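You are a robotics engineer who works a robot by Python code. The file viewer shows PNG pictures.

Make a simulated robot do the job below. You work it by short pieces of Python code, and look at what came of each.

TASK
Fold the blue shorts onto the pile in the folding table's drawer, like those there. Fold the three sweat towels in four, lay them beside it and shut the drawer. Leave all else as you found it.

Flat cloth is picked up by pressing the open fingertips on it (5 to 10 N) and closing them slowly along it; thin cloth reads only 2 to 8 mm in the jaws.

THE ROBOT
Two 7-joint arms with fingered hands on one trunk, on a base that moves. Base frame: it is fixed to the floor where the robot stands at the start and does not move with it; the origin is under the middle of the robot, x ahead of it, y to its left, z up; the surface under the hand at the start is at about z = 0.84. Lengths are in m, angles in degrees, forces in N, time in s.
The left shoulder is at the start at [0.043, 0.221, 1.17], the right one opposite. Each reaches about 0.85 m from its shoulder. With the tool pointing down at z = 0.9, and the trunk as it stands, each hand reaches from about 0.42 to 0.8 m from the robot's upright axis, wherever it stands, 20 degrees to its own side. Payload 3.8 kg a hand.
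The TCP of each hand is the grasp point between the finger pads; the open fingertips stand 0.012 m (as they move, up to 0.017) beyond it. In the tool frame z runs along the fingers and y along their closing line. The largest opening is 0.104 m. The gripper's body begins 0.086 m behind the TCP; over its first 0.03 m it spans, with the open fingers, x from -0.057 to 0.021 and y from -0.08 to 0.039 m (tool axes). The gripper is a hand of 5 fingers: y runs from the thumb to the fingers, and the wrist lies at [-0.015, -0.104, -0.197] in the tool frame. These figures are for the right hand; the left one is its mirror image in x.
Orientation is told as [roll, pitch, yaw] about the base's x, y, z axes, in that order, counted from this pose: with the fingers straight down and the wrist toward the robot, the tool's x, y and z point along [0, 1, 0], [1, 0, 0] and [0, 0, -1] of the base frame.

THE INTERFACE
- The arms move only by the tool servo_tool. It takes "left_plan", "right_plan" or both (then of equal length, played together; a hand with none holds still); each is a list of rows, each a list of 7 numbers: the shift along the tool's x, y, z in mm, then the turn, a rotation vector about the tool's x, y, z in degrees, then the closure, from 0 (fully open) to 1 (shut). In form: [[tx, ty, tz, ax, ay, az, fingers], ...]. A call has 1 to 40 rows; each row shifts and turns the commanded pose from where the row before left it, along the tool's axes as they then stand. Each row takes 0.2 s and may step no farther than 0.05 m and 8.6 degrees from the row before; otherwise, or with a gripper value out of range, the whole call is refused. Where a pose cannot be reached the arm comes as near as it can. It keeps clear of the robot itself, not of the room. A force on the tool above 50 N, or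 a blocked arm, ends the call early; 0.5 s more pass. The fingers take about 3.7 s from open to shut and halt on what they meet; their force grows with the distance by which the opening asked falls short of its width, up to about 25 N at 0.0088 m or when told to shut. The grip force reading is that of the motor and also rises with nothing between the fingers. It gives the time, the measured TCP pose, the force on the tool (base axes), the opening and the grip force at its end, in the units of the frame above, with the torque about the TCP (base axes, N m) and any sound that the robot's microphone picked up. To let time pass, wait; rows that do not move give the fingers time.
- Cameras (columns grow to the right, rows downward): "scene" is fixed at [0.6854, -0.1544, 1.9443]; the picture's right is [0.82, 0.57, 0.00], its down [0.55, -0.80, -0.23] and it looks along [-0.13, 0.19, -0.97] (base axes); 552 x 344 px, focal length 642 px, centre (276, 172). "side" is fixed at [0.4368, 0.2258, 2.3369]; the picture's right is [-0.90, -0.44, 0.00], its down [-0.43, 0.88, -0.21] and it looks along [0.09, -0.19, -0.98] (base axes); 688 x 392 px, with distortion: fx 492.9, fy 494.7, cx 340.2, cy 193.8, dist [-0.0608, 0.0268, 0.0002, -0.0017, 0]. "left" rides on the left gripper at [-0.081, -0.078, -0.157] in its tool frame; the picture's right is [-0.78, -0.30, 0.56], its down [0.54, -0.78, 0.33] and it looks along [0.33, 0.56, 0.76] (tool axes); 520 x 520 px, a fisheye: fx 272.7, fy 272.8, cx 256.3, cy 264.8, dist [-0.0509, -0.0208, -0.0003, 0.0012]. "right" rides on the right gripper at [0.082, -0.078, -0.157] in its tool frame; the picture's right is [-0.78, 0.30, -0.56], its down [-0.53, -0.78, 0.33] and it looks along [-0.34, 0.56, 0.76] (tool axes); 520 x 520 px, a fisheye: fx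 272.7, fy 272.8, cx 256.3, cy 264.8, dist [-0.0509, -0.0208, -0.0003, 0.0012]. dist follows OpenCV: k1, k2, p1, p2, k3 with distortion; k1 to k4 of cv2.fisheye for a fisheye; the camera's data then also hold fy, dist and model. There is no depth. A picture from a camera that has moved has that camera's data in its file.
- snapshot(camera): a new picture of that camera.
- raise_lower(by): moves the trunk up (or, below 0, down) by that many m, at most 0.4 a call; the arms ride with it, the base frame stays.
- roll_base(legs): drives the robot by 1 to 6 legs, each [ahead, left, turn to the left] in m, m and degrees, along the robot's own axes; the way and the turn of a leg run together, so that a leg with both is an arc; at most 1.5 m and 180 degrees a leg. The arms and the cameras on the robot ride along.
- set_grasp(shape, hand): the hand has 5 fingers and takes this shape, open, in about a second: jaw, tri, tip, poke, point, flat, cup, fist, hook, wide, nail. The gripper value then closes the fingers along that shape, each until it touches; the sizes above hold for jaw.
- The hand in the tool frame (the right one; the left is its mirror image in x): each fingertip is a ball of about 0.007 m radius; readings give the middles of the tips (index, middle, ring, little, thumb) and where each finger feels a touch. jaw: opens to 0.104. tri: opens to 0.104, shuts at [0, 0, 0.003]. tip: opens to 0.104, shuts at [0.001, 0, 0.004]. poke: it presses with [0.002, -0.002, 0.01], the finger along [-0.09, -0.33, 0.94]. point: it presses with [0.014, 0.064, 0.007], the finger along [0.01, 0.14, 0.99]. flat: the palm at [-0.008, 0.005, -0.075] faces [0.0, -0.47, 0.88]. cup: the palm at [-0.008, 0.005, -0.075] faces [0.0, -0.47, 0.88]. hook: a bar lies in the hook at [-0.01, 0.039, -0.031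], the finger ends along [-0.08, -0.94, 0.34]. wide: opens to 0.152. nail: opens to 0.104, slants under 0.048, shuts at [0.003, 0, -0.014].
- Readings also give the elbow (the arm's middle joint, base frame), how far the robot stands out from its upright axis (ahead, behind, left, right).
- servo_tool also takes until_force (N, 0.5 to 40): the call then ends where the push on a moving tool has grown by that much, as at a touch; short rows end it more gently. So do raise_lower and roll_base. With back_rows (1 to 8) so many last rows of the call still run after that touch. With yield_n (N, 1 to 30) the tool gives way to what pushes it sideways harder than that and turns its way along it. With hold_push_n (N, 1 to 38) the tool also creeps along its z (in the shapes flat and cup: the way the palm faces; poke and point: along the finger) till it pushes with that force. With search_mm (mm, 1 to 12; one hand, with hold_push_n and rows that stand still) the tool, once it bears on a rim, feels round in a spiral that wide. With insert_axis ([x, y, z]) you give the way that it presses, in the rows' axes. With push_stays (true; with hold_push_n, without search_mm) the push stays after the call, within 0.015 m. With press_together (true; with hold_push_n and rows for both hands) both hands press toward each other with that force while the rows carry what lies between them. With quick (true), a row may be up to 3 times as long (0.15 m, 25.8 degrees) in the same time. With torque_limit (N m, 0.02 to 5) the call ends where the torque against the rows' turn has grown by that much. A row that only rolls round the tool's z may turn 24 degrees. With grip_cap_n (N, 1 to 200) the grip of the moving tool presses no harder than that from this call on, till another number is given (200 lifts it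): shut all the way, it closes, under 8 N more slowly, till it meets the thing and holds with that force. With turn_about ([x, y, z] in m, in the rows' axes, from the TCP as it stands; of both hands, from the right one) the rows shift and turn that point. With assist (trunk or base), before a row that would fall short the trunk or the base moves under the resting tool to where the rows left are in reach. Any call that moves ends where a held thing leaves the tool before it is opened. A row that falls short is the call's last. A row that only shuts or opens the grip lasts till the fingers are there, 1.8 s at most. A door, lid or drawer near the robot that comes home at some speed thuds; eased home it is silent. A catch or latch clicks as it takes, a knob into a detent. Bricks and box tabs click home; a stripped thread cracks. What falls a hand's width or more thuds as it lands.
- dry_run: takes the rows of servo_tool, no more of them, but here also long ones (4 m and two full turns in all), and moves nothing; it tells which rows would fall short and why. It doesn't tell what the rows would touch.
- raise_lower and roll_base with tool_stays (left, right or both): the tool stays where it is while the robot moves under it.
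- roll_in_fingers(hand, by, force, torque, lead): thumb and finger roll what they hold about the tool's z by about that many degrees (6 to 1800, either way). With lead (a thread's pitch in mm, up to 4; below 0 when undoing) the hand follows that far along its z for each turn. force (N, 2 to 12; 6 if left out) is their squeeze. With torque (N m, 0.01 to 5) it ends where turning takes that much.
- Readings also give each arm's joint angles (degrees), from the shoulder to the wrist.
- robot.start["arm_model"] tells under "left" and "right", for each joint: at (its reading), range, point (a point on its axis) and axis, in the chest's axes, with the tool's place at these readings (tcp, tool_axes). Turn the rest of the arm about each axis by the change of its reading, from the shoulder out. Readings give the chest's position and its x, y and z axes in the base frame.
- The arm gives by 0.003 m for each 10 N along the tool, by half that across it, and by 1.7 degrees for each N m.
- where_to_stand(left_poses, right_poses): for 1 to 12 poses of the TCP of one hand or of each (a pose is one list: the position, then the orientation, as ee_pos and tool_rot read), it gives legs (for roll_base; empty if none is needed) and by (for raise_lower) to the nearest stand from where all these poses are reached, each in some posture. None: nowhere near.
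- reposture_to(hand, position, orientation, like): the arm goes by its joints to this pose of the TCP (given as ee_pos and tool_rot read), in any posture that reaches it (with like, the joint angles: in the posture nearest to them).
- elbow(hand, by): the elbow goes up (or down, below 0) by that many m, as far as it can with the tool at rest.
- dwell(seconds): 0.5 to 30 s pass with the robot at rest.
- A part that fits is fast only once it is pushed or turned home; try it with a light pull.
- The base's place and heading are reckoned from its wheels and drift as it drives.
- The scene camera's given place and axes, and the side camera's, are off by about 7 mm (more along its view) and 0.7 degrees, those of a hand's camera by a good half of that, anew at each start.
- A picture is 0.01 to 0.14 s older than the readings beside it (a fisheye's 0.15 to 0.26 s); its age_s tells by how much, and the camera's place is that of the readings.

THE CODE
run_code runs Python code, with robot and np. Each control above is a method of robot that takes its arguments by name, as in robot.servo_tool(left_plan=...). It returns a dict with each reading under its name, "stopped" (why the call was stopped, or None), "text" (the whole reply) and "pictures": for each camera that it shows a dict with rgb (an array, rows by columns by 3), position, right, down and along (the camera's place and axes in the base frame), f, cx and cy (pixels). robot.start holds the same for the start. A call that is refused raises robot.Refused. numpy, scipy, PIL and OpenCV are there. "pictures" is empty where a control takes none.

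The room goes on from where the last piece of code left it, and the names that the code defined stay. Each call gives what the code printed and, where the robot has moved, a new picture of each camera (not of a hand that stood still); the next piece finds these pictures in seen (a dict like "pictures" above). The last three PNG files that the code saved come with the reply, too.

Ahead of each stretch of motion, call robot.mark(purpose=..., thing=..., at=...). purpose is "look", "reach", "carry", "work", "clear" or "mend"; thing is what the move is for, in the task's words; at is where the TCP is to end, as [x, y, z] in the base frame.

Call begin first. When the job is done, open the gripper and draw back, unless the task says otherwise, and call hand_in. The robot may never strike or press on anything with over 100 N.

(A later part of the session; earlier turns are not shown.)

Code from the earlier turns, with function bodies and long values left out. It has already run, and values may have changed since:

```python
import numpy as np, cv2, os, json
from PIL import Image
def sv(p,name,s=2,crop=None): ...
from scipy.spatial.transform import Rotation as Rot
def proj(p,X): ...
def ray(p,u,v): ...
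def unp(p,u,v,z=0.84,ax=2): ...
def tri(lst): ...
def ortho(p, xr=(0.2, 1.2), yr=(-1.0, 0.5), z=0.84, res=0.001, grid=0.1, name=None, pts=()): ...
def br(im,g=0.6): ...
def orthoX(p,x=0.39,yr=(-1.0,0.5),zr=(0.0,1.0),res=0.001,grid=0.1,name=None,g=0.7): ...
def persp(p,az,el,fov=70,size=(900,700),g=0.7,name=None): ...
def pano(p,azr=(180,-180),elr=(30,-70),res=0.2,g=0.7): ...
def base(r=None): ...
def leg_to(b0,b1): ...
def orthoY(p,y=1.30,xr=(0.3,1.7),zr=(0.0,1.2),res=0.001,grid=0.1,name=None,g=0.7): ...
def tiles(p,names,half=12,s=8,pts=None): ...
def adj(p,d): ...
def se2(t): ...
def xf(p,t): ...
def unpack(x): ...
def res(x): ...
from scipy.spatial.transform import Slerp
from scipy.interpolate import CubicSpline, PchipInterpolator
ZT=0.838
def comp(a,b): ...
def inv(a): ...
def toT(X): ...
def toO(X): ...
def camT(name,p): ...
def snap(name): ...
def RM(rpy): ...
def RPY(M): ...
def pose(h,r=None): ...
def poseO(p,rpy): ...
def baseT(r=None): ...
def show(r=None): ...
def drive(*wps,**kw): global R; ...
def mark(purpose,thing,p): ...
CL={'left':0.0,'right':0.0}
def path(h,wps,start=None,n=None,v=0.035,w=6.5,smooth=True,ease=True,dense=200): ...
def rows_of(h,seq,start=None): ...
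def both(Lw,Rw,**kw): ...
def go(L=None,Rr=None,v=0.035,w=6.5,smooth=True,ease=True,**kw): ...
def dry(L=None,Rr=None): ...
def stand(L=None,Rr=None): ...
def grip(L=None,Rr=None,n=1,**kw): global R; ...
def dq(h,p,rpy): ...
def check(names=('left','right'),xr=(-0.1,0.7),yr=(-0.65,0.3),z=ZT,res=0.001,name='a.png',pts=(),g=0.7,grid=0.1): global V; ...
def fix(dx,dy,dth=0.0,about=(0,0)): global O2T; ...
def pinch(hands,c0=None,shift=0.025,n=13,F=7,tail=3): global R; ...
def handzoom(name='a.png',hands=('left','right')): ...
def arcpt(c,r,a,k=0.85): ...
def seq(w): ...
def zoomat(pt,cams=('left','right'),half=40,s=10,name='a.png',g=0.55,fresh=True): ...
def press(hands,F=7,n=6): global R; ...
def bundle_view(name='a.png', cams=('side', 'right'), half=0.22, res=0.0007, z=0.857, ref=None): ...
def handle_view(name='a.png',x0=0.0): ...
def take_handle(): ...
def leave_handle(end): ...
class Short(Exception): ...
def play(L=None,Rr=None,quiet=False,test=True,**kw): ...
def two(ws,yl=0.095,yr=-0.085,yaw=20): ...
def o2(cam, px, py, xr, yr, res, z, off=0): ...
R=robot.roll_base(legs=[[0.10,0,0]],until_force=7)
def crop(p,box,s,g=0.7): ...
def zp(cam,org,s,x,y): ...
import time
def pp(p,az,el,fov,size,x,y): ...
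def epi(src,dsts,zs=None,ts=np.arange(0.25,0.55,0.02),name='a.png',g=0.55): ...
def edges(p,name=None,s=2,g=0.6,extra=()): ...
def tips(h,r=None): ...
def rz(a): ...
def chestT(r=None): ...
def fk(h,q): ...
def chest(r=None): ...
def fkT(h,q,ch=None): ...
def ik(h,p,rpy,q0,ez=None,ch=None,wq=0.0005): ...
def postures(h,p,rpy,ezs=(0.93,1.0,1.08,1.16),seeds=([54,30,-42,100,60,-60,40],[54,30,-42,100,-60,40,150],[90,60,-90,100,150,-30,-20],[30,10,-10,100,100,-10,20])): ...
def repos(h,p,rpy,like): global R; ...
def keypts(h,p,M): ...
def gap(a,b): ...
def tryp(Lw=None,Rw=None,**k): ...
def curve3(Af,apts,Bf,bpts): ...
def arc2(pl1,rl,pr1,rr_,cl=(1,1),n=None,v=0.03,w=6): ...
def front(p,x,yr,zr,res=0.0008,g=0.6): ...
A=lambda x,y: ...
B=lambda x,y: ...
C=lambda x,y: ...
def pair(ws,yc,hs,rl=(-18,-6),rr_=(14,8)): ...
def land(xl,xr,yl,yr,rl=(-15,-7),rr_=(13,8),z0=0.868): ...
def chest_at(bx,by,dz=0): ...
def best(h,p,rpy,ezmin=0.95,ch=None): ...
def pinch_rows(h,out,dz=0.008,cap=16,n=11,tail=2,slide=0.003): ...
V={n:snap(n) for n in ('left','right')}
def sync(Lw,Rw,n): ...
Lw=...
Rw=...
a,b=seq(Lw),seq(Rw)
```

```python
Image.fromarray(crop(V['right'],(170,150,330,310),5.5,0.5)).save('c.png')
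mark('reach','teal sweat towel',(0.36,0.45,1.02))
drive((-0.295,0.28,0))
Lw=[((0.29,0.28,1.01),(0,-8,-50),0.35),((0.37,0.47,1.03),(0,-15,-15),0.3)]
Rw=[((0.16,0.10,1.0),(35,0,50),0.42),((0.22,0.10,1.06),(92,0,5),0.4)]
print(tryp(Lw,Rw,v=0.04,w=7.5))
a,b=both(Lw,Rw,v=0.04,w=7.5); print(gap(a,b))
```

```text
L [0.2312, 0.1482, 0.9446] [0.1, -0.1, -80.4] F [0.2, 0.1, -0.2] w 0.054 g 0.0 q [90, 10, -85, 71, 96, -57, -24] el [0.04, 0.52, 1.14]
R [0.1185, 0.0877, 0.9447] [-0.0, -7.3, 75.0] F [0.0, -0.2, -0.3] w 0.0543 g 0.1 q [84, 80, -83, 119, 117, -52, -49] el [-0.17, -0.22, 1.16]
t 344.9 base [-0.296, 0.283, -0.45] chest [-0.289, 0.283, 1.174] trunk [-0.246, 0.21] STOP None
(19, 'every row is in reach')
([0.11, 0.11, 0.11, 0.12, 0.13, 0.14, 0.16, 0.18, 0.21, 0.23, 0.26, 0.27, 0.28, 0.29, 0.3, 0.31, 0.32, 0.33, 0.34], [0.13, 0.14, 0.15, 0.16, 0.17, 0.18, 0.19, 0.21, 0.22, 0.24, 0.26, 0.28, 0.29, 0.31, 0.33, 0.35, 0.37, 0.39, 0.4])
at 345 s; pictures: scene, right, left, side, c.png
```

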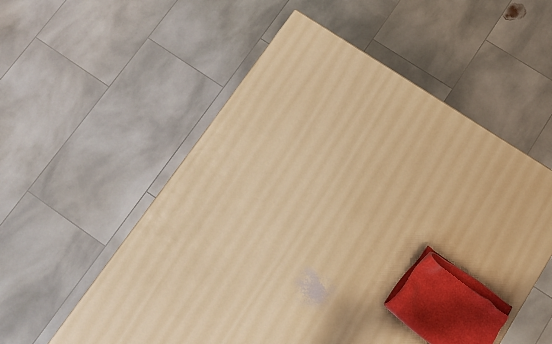

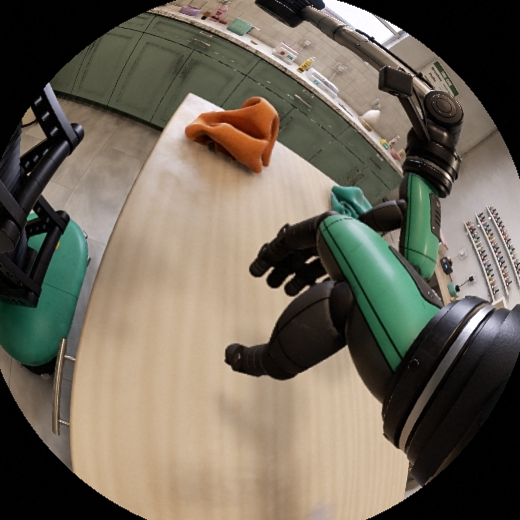

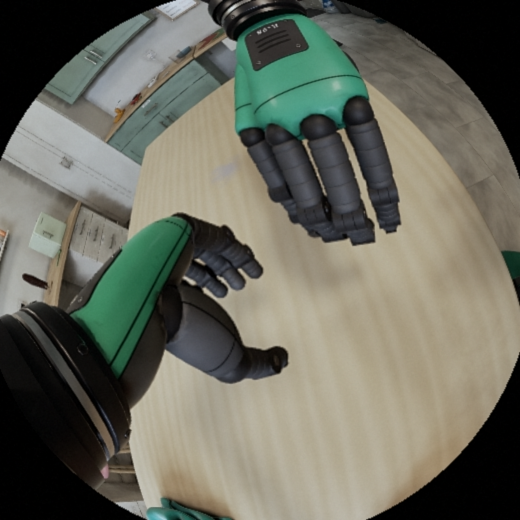

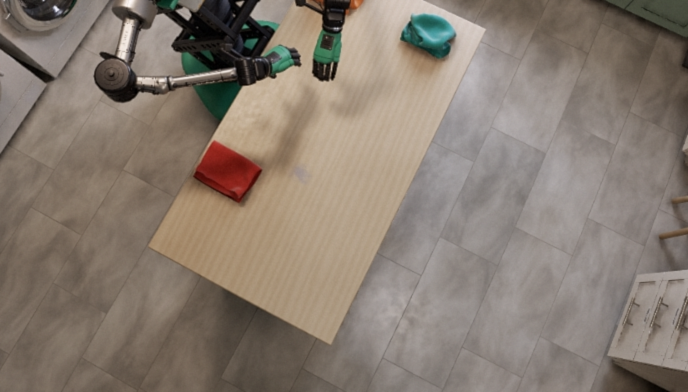

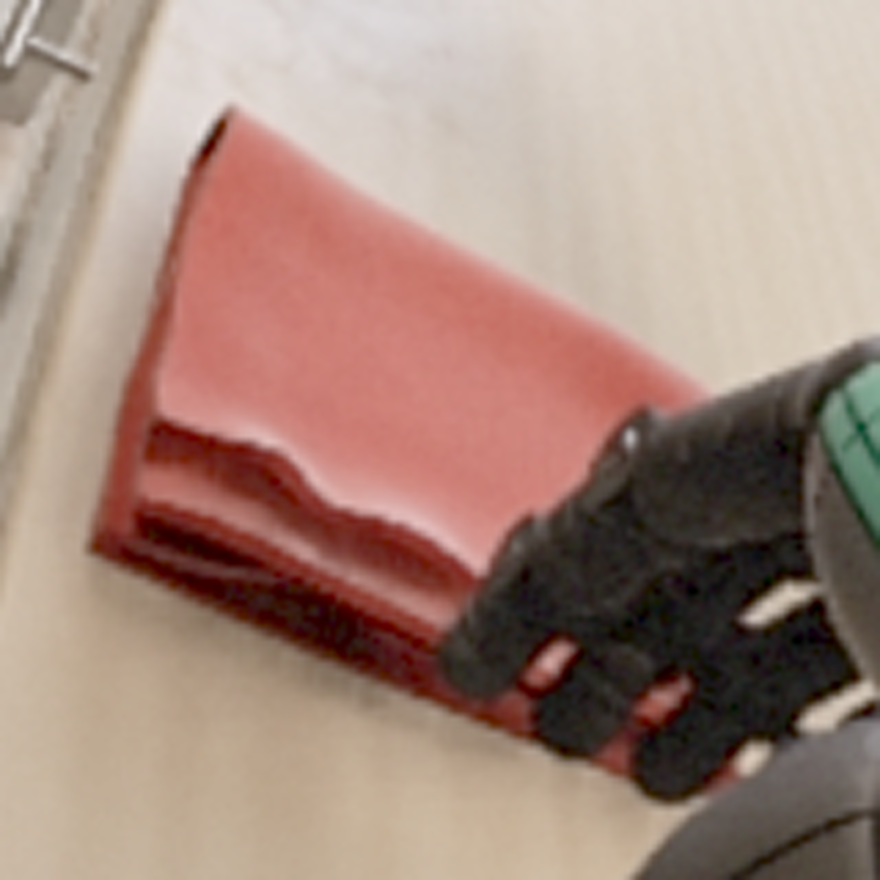

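```python
play(a,b)
V={n:snap(n) for n in ('left','right','side')}
zoomat((0.46,0.46,0.88),cams=(V['left'],),half=100,s=5,name='a.png',g=0.55)
zoomat((0.46,0.46,0.88),cams=(V['right'],V['side']),half=40,s=11,name='b.png',g=0.6)
Image.fromarray(np.hstack([edges(V[h],s=1.7) for h in ('left','right')])).save('c.png')
```

```text
L [0.3699, 0.4686, 1.0306] [0.1, -15.0, -15.0] F [0.3, 0.0, 0.1] w 0.0737 g 0.1 q [96, 51, -86, 92, 63, -48, 35] el [-0.04, 0.71, 1.17]
R [0.2197, 0.0987, 1.0602] [92.2, -0.1, 4.9] F [-4.8, 3.7, 0.6] w 0.0627 g 0.1 q [29, 68, -32, 102, 165, -36, -6] el [-0.18, -0.2, 1.06]
t 349.1 base [-0.296, 0.283, -0.45] chest [-0.289, 0.282, 1.174] trunk [-0.246, 0.21] STOP None
  >> left joints allow a turn about the tool's z of: [90.0, -130.0] | right joints allow a turn about the tool's z of: [140.0, -110.0]
at 349 s; pictures: scene, right, left, side, a.png, b.png, c.png
```

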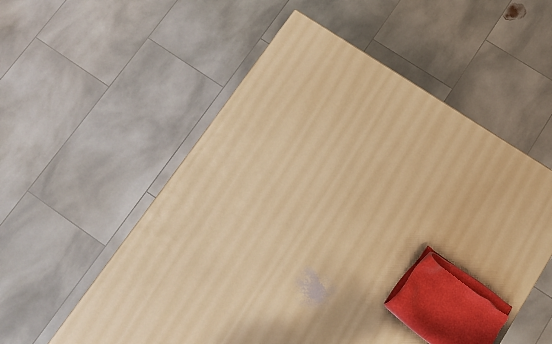

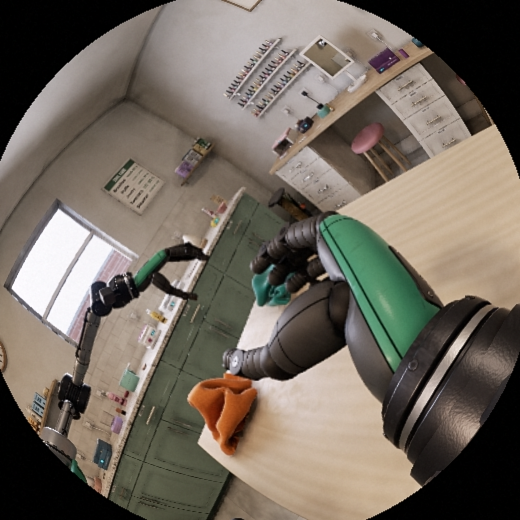

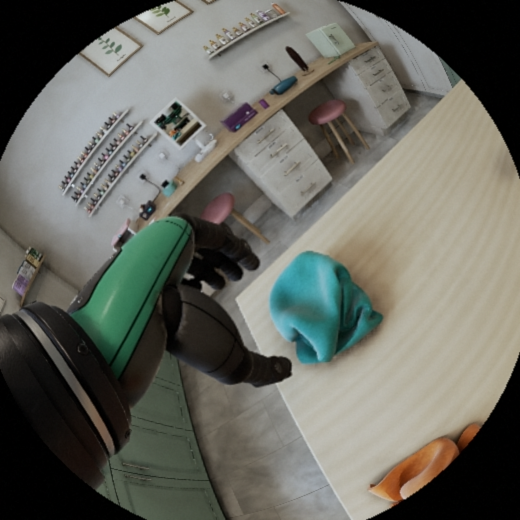

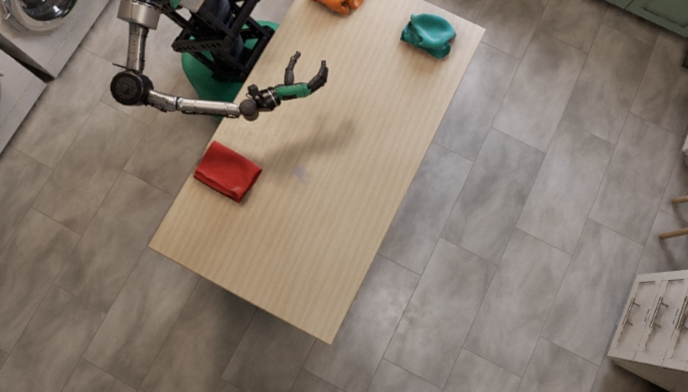

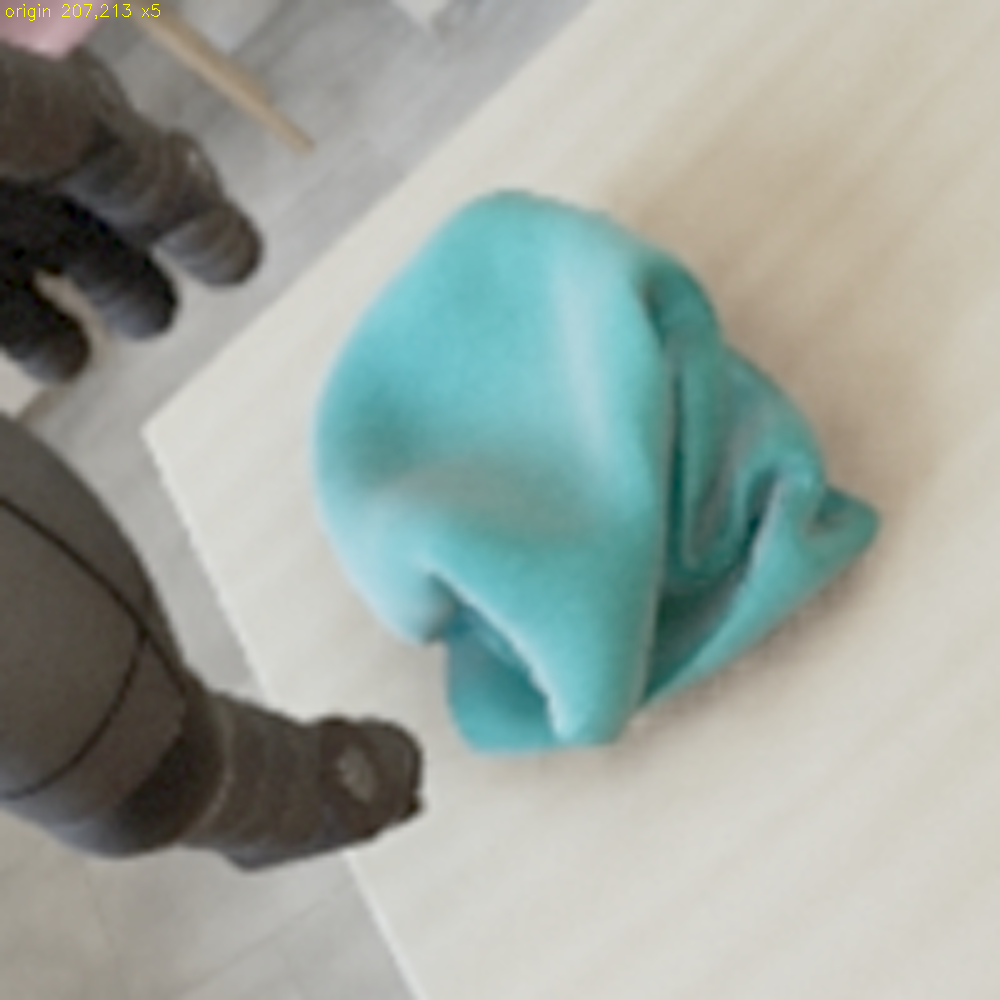

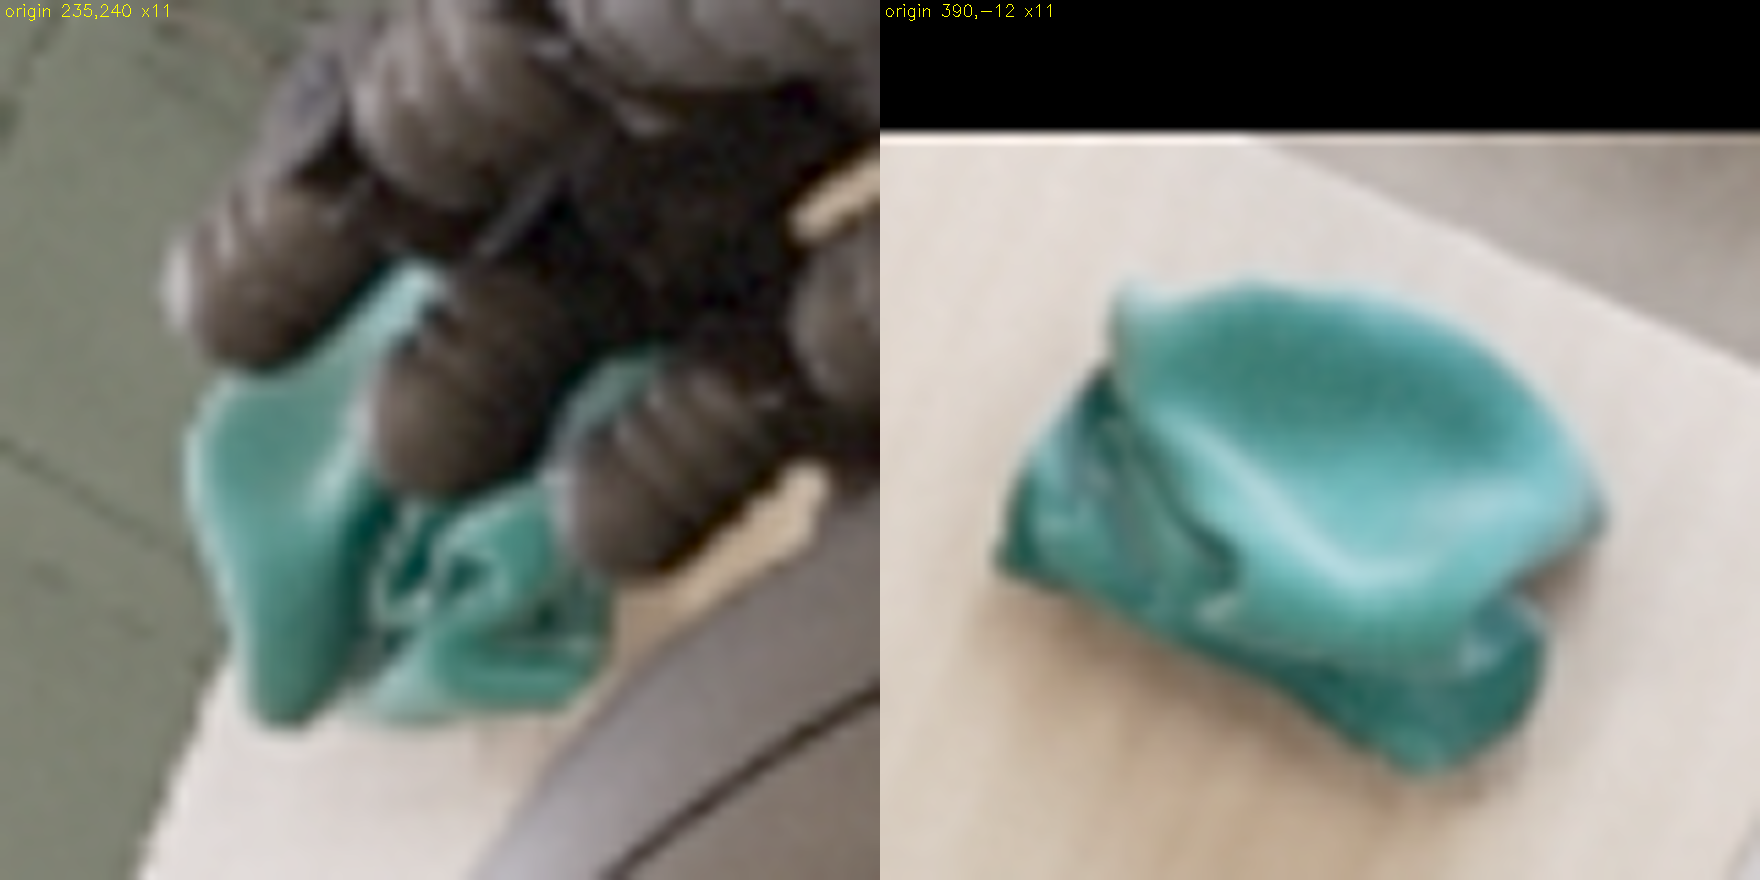

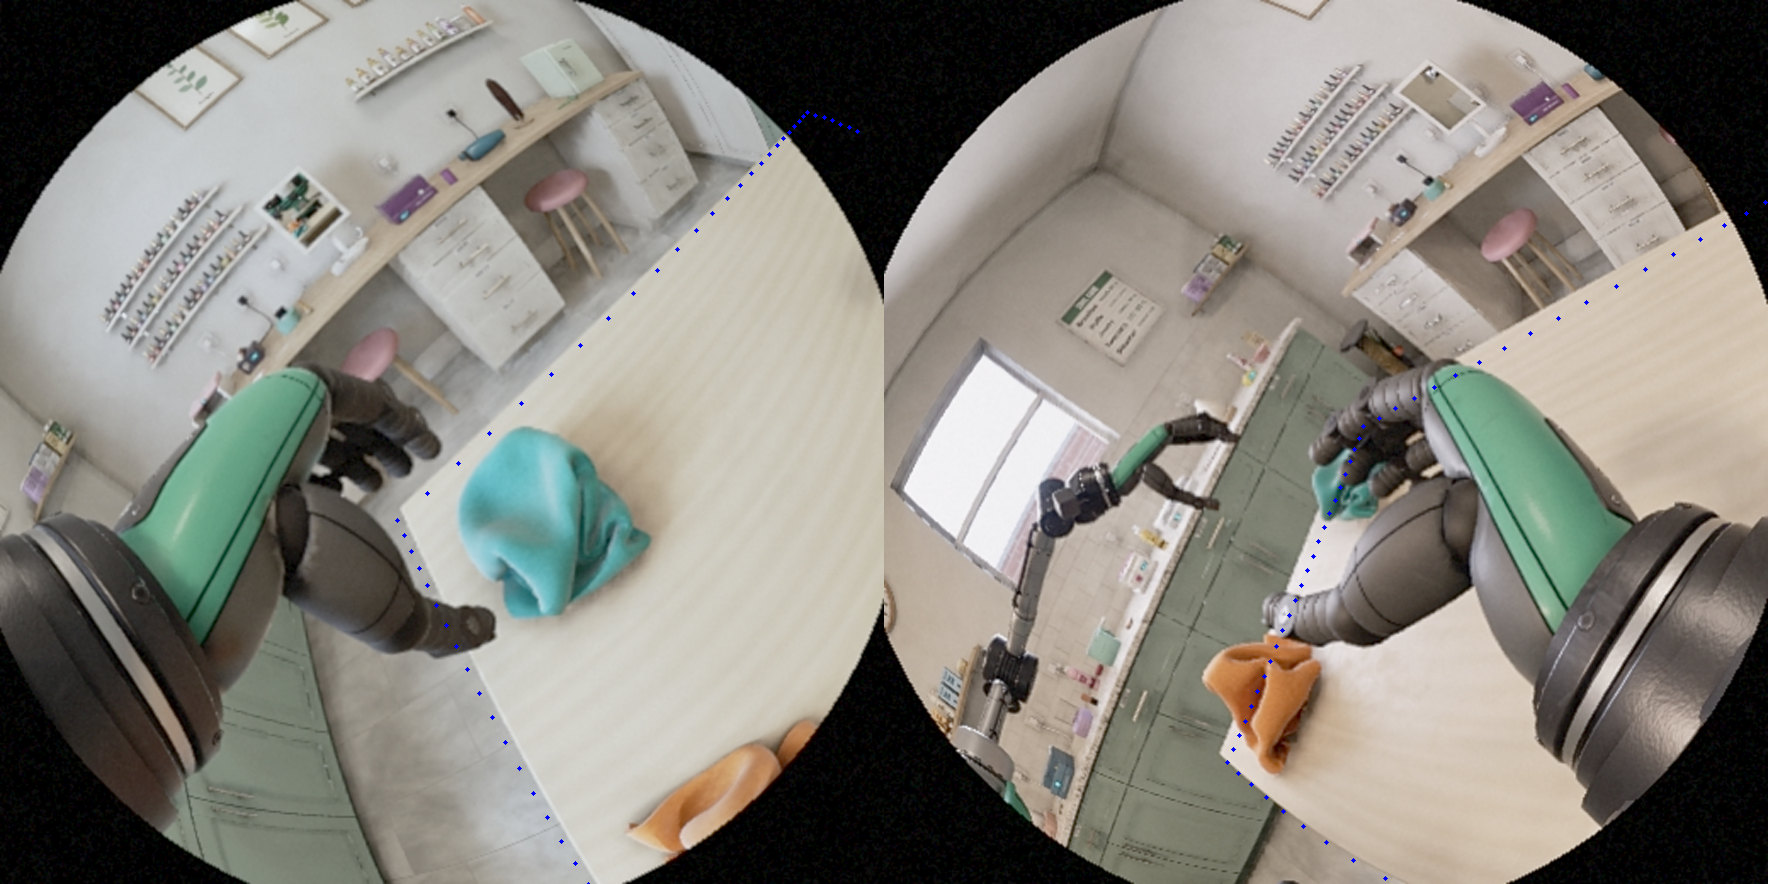

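```python
fix(-0.006,0.012)
V={n:snap(n) for n in ('left','right','side')}
A=lambda x,y:zp(V['left'],(207,213),5,x,y)
B=lambda x,y:zp(V['right'],(235,240),11,x,y)
C=lambda x,y:zp(V['side'],(390,-12),11,x-880,y)
print('tip',tri([A(585,740),C(1130,295)]),tri([A(585,740),B(285,720)]))
print('corner',tri([A(878,520),C(997,565)]))
print('apex',tri([A(400,510),B(195,450)]),tri([B(195,450),C(1300,290)]))
print('ridge',tri([A(600,430),C(1230,460)]),tri([A(575,270),C(1360,580)]))
print(best('left',(0.455,0.485,0.885),(0,-15,-20)))
```

```text
tip (array([0.38527796, 0.48897193, 0.8693897 ]), [2.8730067219888356, 1.1026161481248582]) (array([0.38321789, 0.48916213, 0.8820278 ]), [1.6009928628283, 0.8305432653075421])
corner (array([0.38629756, 0.39987891, 0.84771556]), [2.6127375327856917, 1.0750963637132265])
apex (array([0.42912929, 0.48482893, 0.929513  ]), [2.833350826336279, 1.3830424148269589]) (array([0.42993866, 0.47930518, 0.92570072]), [2.720229351334116, 2.0472158124076483])
ridge (array([0.43776269, 0.43749627, 0.89252742]), [2.177441182693233, 0.8755704870811878]) (array([0.48677222, 0.41640795, 0.89257251]), [0.4519443838364508, 0.20040258788808926])
(48, [81, 30, -81, 51, 78, -30, 0], [0.0, 0.64, 1.1])
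at 349 s; pictures: none, as the robot has not moved
```

```python
def take_heap(G,rpy,name,c0=0.28):
    G=np.array(G,float); mark('reach',name,G); M=RM(rpy)
    s=path('left',[(G-0.07*M[:,2],rpy,c0),(G+[0,0,0.006],rpy,c0)],v=0.03)
    s+=seq([(G+[0,0,0.002],rpy,c0+0.06)]+[(G,rpy,c) for c in np.linspace(c0+0.13,1,10)]+[(G,rpy,1)]*2)
    play(s,None); print(R['left_fingertips'])
take_heap((0.436,0.484,0.884),(0,-15,-25),'teal sweat towel')
assert R['left_width']>0.002
LP=(0.27,0.29,1.36)
mark('work','teal sweat towel',LP)
go(L=[((0.42,0.46,1.01),(0,-20,-25),1),(LP,(0,-42,-15),1)])
time.sleep(1.5)
V={n:snap(n) for n in ('left','right','side')}
persp(V['right'],68,8,fov=60,size=(900,900),name='a.png',g=0.6)
zoomat((0.27,0.29,1.22),cams=(V['left'],),half=125,s=4,name='b.png',g=0.55)
```

```text
L [0.4359, 0.4837, 0.8838] [-0.3, -14.8, -25.0] F [0.1, -0.2, -0.1] w 0.0125 g 25.1 q [81, 35, -84, 57, 86, -29, -6] el [-0.01, 0.66, 1.11]
R [0.214, 0.1106, 1.0597] [92.2, -0.2, 5.0] F [-4.5, 3.7, 0.4] w 0.0627 g 0.1 q [29, 68, -32, 102, 165, -36, -6] el [-0.19, -0.19, 1.06]
t 355.0 base [-0.302, 0.295, -0.45] chest [-0.295, 0.294, 1.174] trunk [-0.246, 0.21] STOP None
  >> left_mean force: [-0.08, 0.2, -0.04] | right_mean force: [4.44, -3.88, 0.39] | left joints allow a turn about the tool's z of: [0.0, 0.0]
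[[-0.0056, 0.0157, 0.0044], [0.0108, 0.0139, 0.0029], [0.0277, 0.0099, -0.0009], [0.0419, 0.0105, -0.0116], [-0.0008, -0.0063, -0.0001]]
L [0.2686, 0.2894, 1.3589] [0.3, -41.9, -15.5] F [0.0, -0.2, -1.0] w 0.0065 g 24.7 q [122, 31, -73, 99, 51, -70, 59] el [-0.02, 0.64, 1.29]
R [0.2141, 0.1109, 1.0597] [92.2, -0.1, 5.0] F [-4.5, 3.4, 0.3] w 0.0627 g 0.0 q [29, 68, -32, 102, 165, -36, -6] el [-0.19, -0.19, 1.06]
t 359.4 base [-0.302, 0.295, -0.45] chest [-0.295, 0.294, 1.174] trunk [-0.246, 0.21] STOP None
  >> left joints allow a turn about the tool's z of: [120.0, -120.0]
at 361 s; pictures: scene, left, side, a.png, b.png
```

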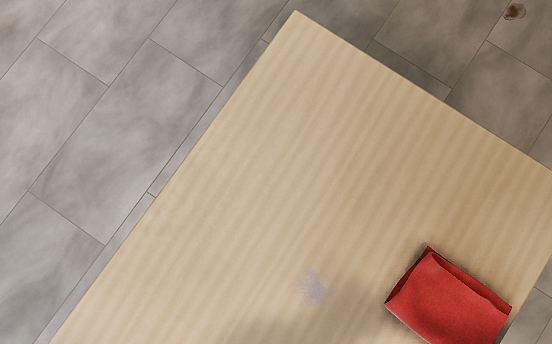

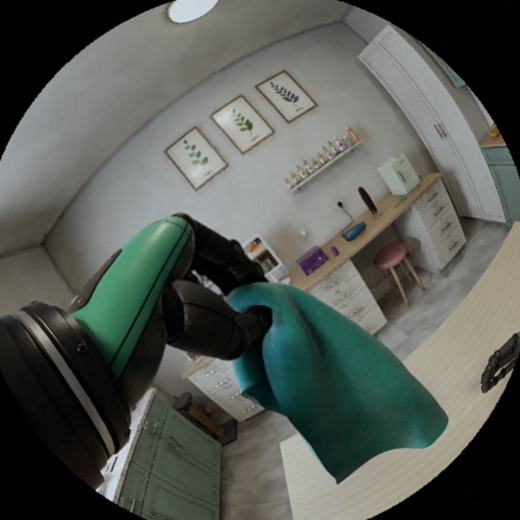

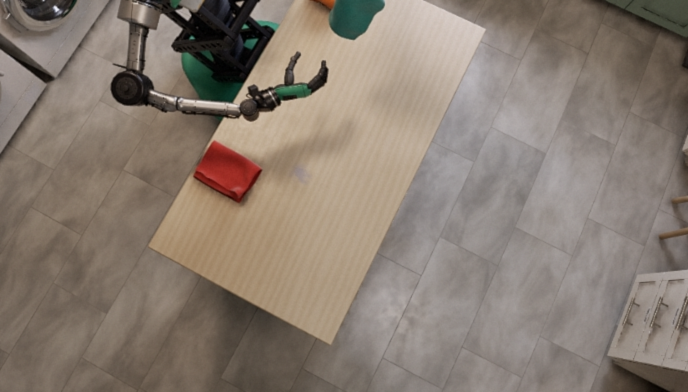

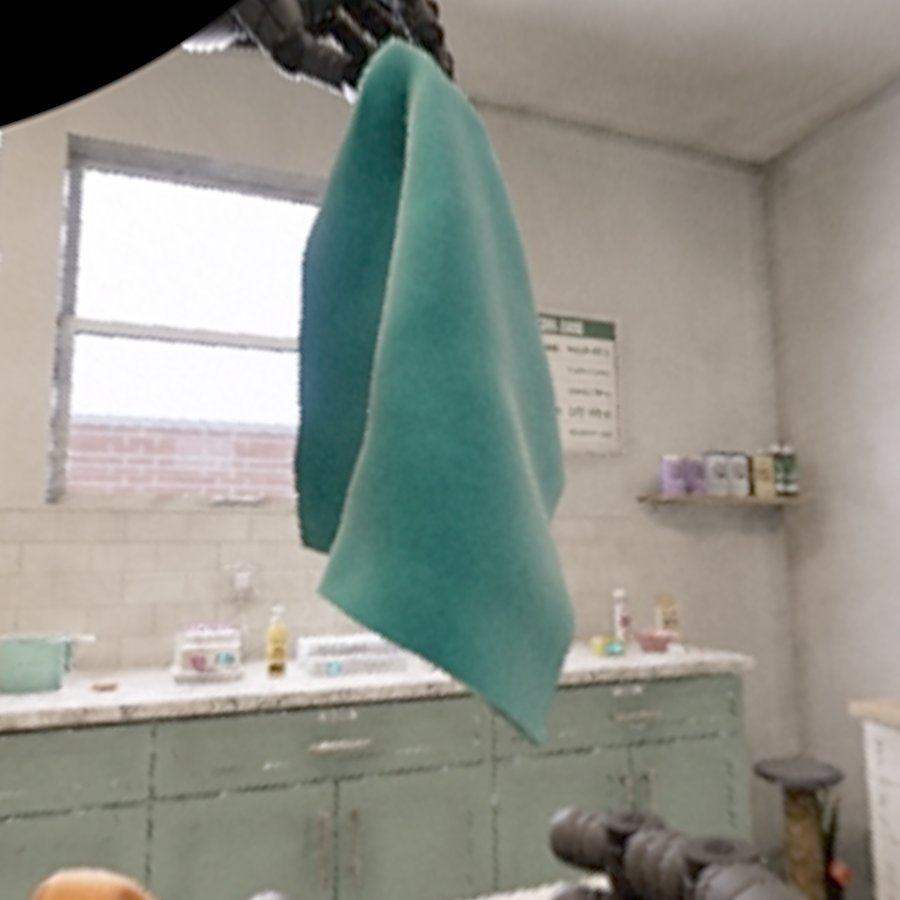

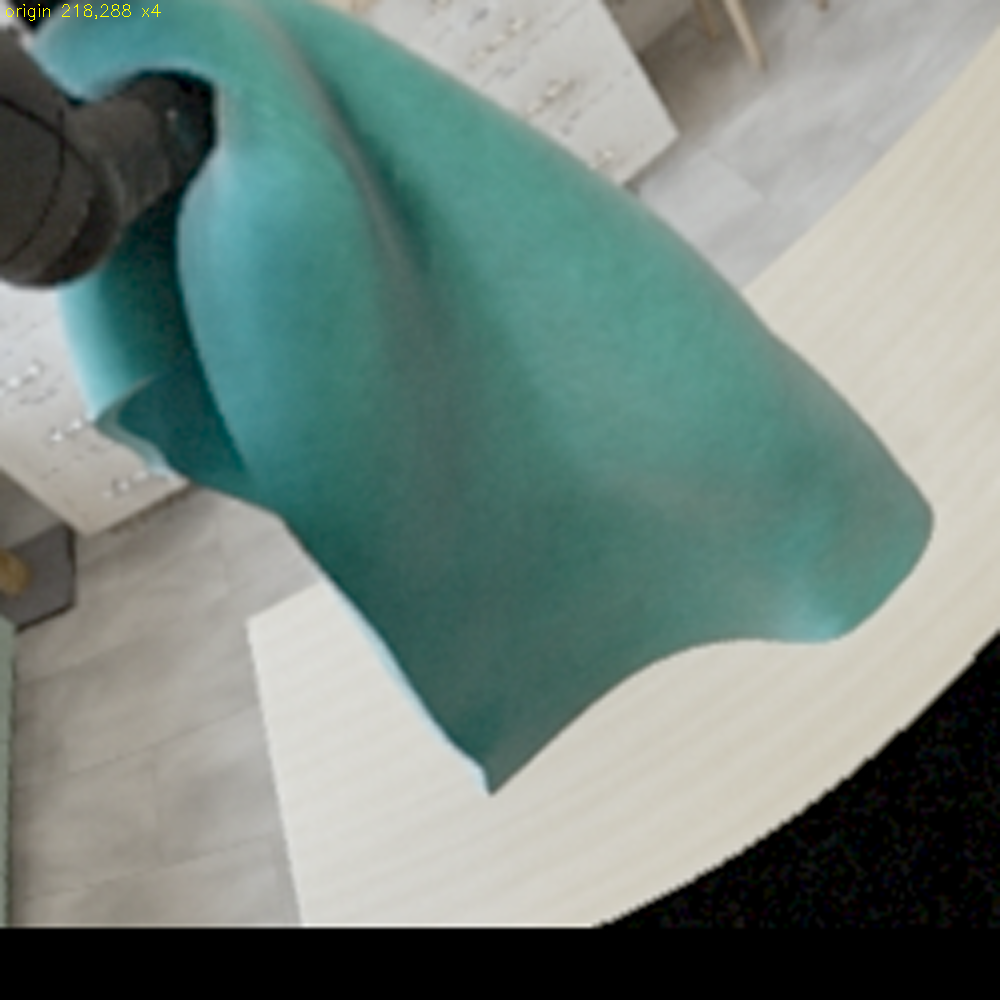

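```python
V={n:snap(n) for n in ('left','right','side')}
A=lambda x,y:pp(V['right'],68,8,60,(900,900),x,y)
B=lambda x,y:zp(V['left'],(218,288),4,x,y)
print('c2',tri([A(303,545),B(492,793)]),'lobe',tri([A(320,595),B(835,640)]))
persp(V['right'],68,8,fov=60,size=(900,900),name='b.png',g=0.6)
print(epi(A(540,743),[(V['left'],(218,288),125,4),(V['side'],(315,-20),40,11)],ts=np.arange(0.26,0.42,0.02)))
```

```text
c2 (array([0.2290919 , 0.34231914, 1.14195736]), [0.5963028712420521, 0.5846471260526528]) lobe (array([0.21611734, 0.2413259 , 1.12151296]), [0.38148454370843987, 0.2802330748955897])
{np.float64(0.26): [0.27, 0.168, 1.079], np.float64(0.28): [0.279, 0.185, 1.074], np.float64(0.3): [0.289, 0.202, 1.07], np.float64(0.32): [0.298, 0.22, 1.066], np.float64(0.34): [0.307, 0.237, 1.061], np.float64(0.36): [0.316, 0.254, 1.057], np.float64(0.38): [0.326, 0.271, 1.053], np.float64(0.4): [0.335, 0.288, 1.048]}
at 364 s; pictures: b.png, a.png
```

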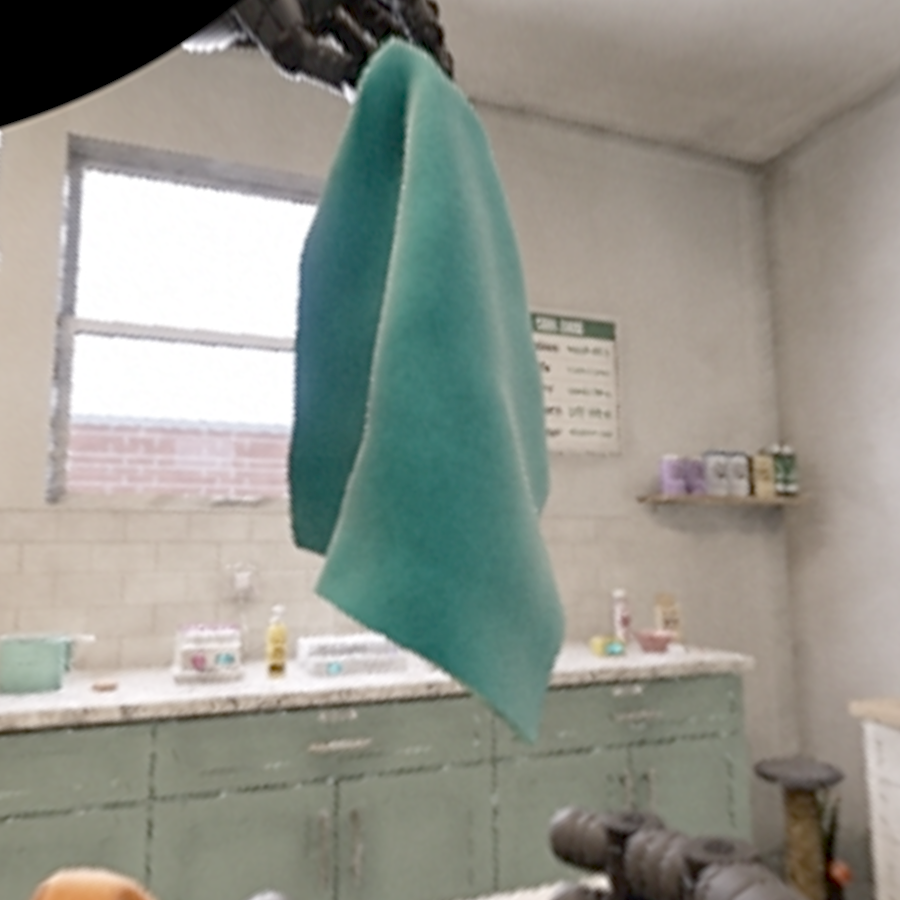

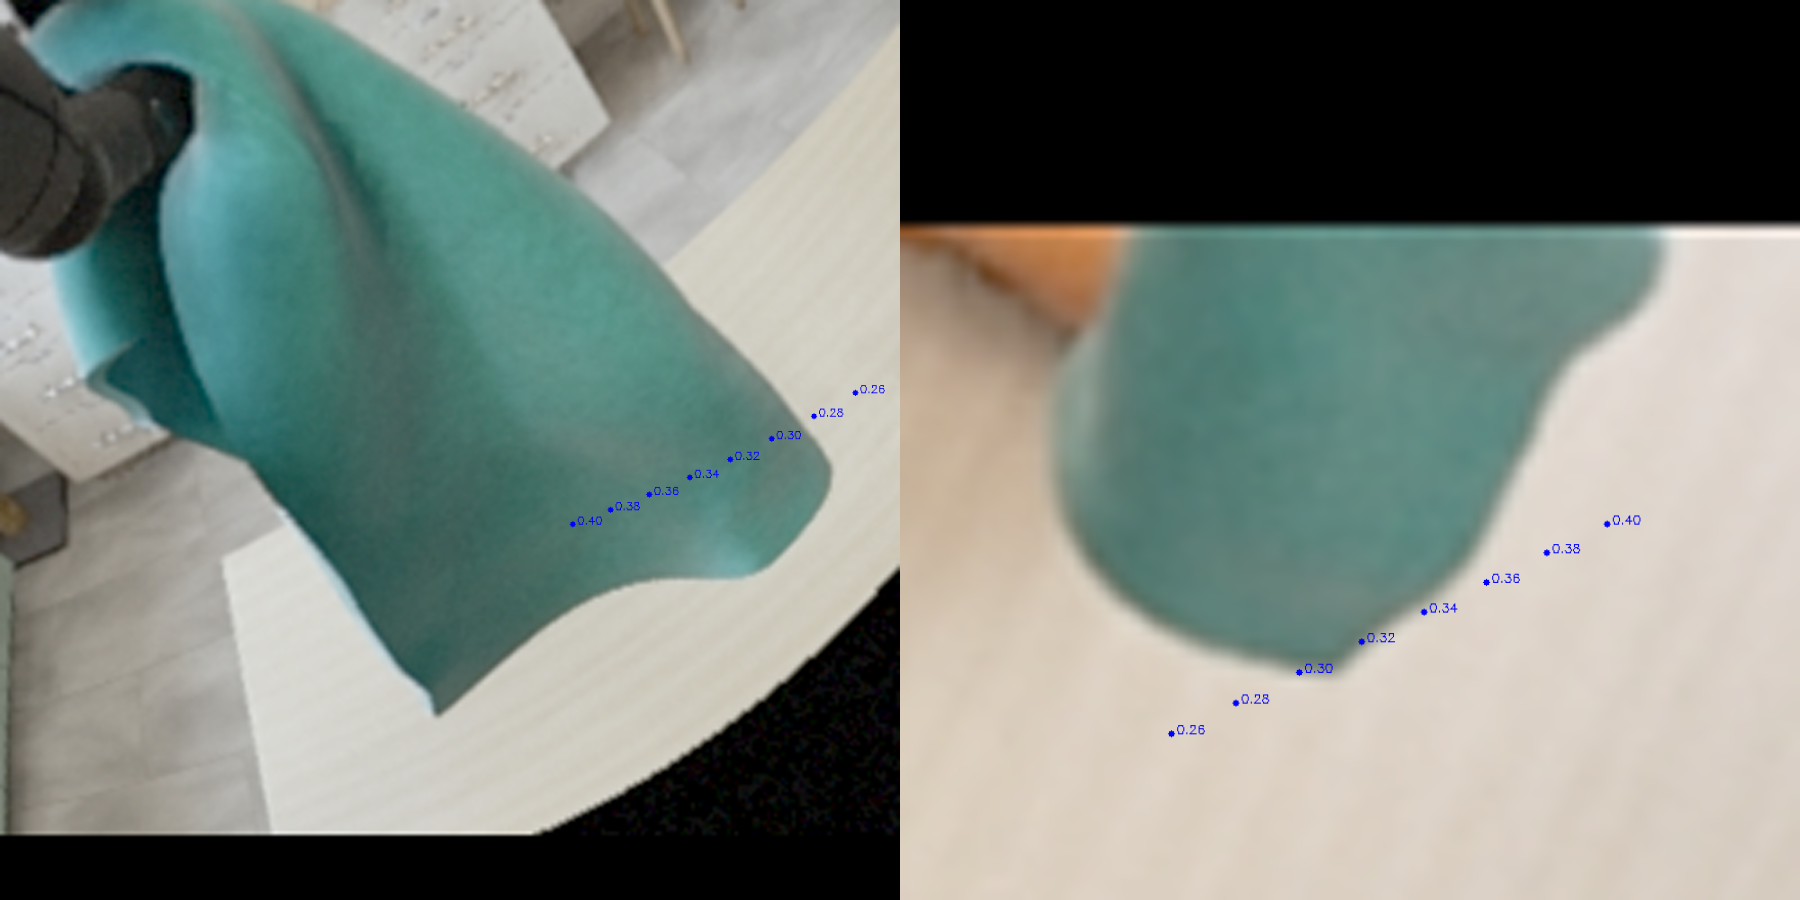

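```python
pl=pose('left')[0]; c0=np.array([0.291,0.211,1.068])
LP=np.array([0.225,0.28,1.39]); LR=(0,-44,32)
cor=LP+rz(47.5)@(c0-pl); print(cor)
for rr in [(98,0,-8),(90,0,-10),(98,0,0)]:
    pre=cor+[0,-0.045,-0.03]; g=cor+[0,0.005,0.02]
    print(rr,tryp([(LP,LR,1)],[(pre,rr,0.42),(g,rr,0.5)],v=0.02,w=4),best('right',g,rr))
```

```text
[0.29796697 0.24352724 1.0991    ]
(98, 0, -8) (15, 'every row is in reach') (41, [49, 45, -45, 103, 92, -7, 63], [-0.09, -0.12, 1.02])
(90, 0, -10) (15, 'every row is in reach') (38, [49, 45, -41, 106, 65, -17, 86], [-0.09, -0.12, 1.02])
(98, 0, 0) (15, 'every row is in reach') (34, [50, 43, -43, 96, 130, -18, 27], [-0.08, -0.11, 1.02])
at 364 s; pictures: scene, side
```

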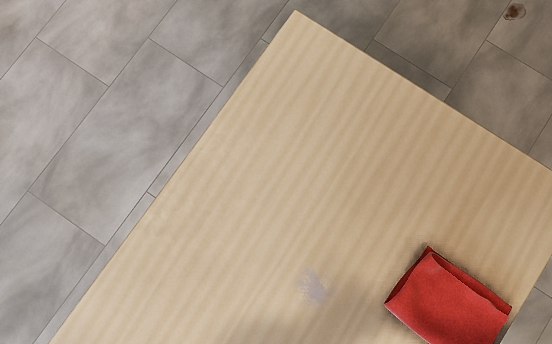

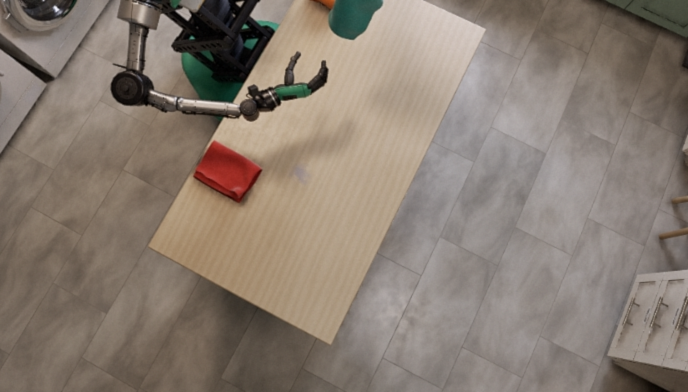

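```python
rr=(96,0,-10); pre=cor+[0,-0.045,-0.03]
mark('reach','teal sweat towel',pre)
go([(LP,LR,1)],[(pre,rr,0.42)],v=0.02,w=3.5)
time.sleep(2.5)
V={n:snap(n) for n in ('left','right','side')}
persp(V['right'],60,-5,fov=75,size=(900,900),name='a.png',g=0.6)
zoomat(cor,cams=(V['left'],V['side']),half=60,s=7,name='b.png',g=0.55)
```

```text
L [0.2242, 0.2798, 1.39] [-0.3, -44.1, 32.5] F [0.2, 0.0, -0.4] w 0.0053 g 25.1 q [142, 0, -91, 74, 50, -112, 82] el [-0.05, 0.49, 1.38]
R [0.2982, 0.1986, 1.0689] [95.8, 0.3, -10.0] F [-5.4, 3.2, 0.8] w 0.0616 g 0.1 q [40, 49, -40, 101, 132, -10, 20] el [-0.12, -0.14, 1.01]
t 368.0 base [-0.302, 0.295, -0.45] chest [-0.295, 0.294, 1.173] trunk [-0.246, 0.21] STOP None
  >> left joints allow a turn about the tool's z of: [140.0, -30.0] | right joints allow a turn about the tool's z of: [160.0, -120.0]
at 369 s; pictures: scene, right, left, side, a.png, b.png
```

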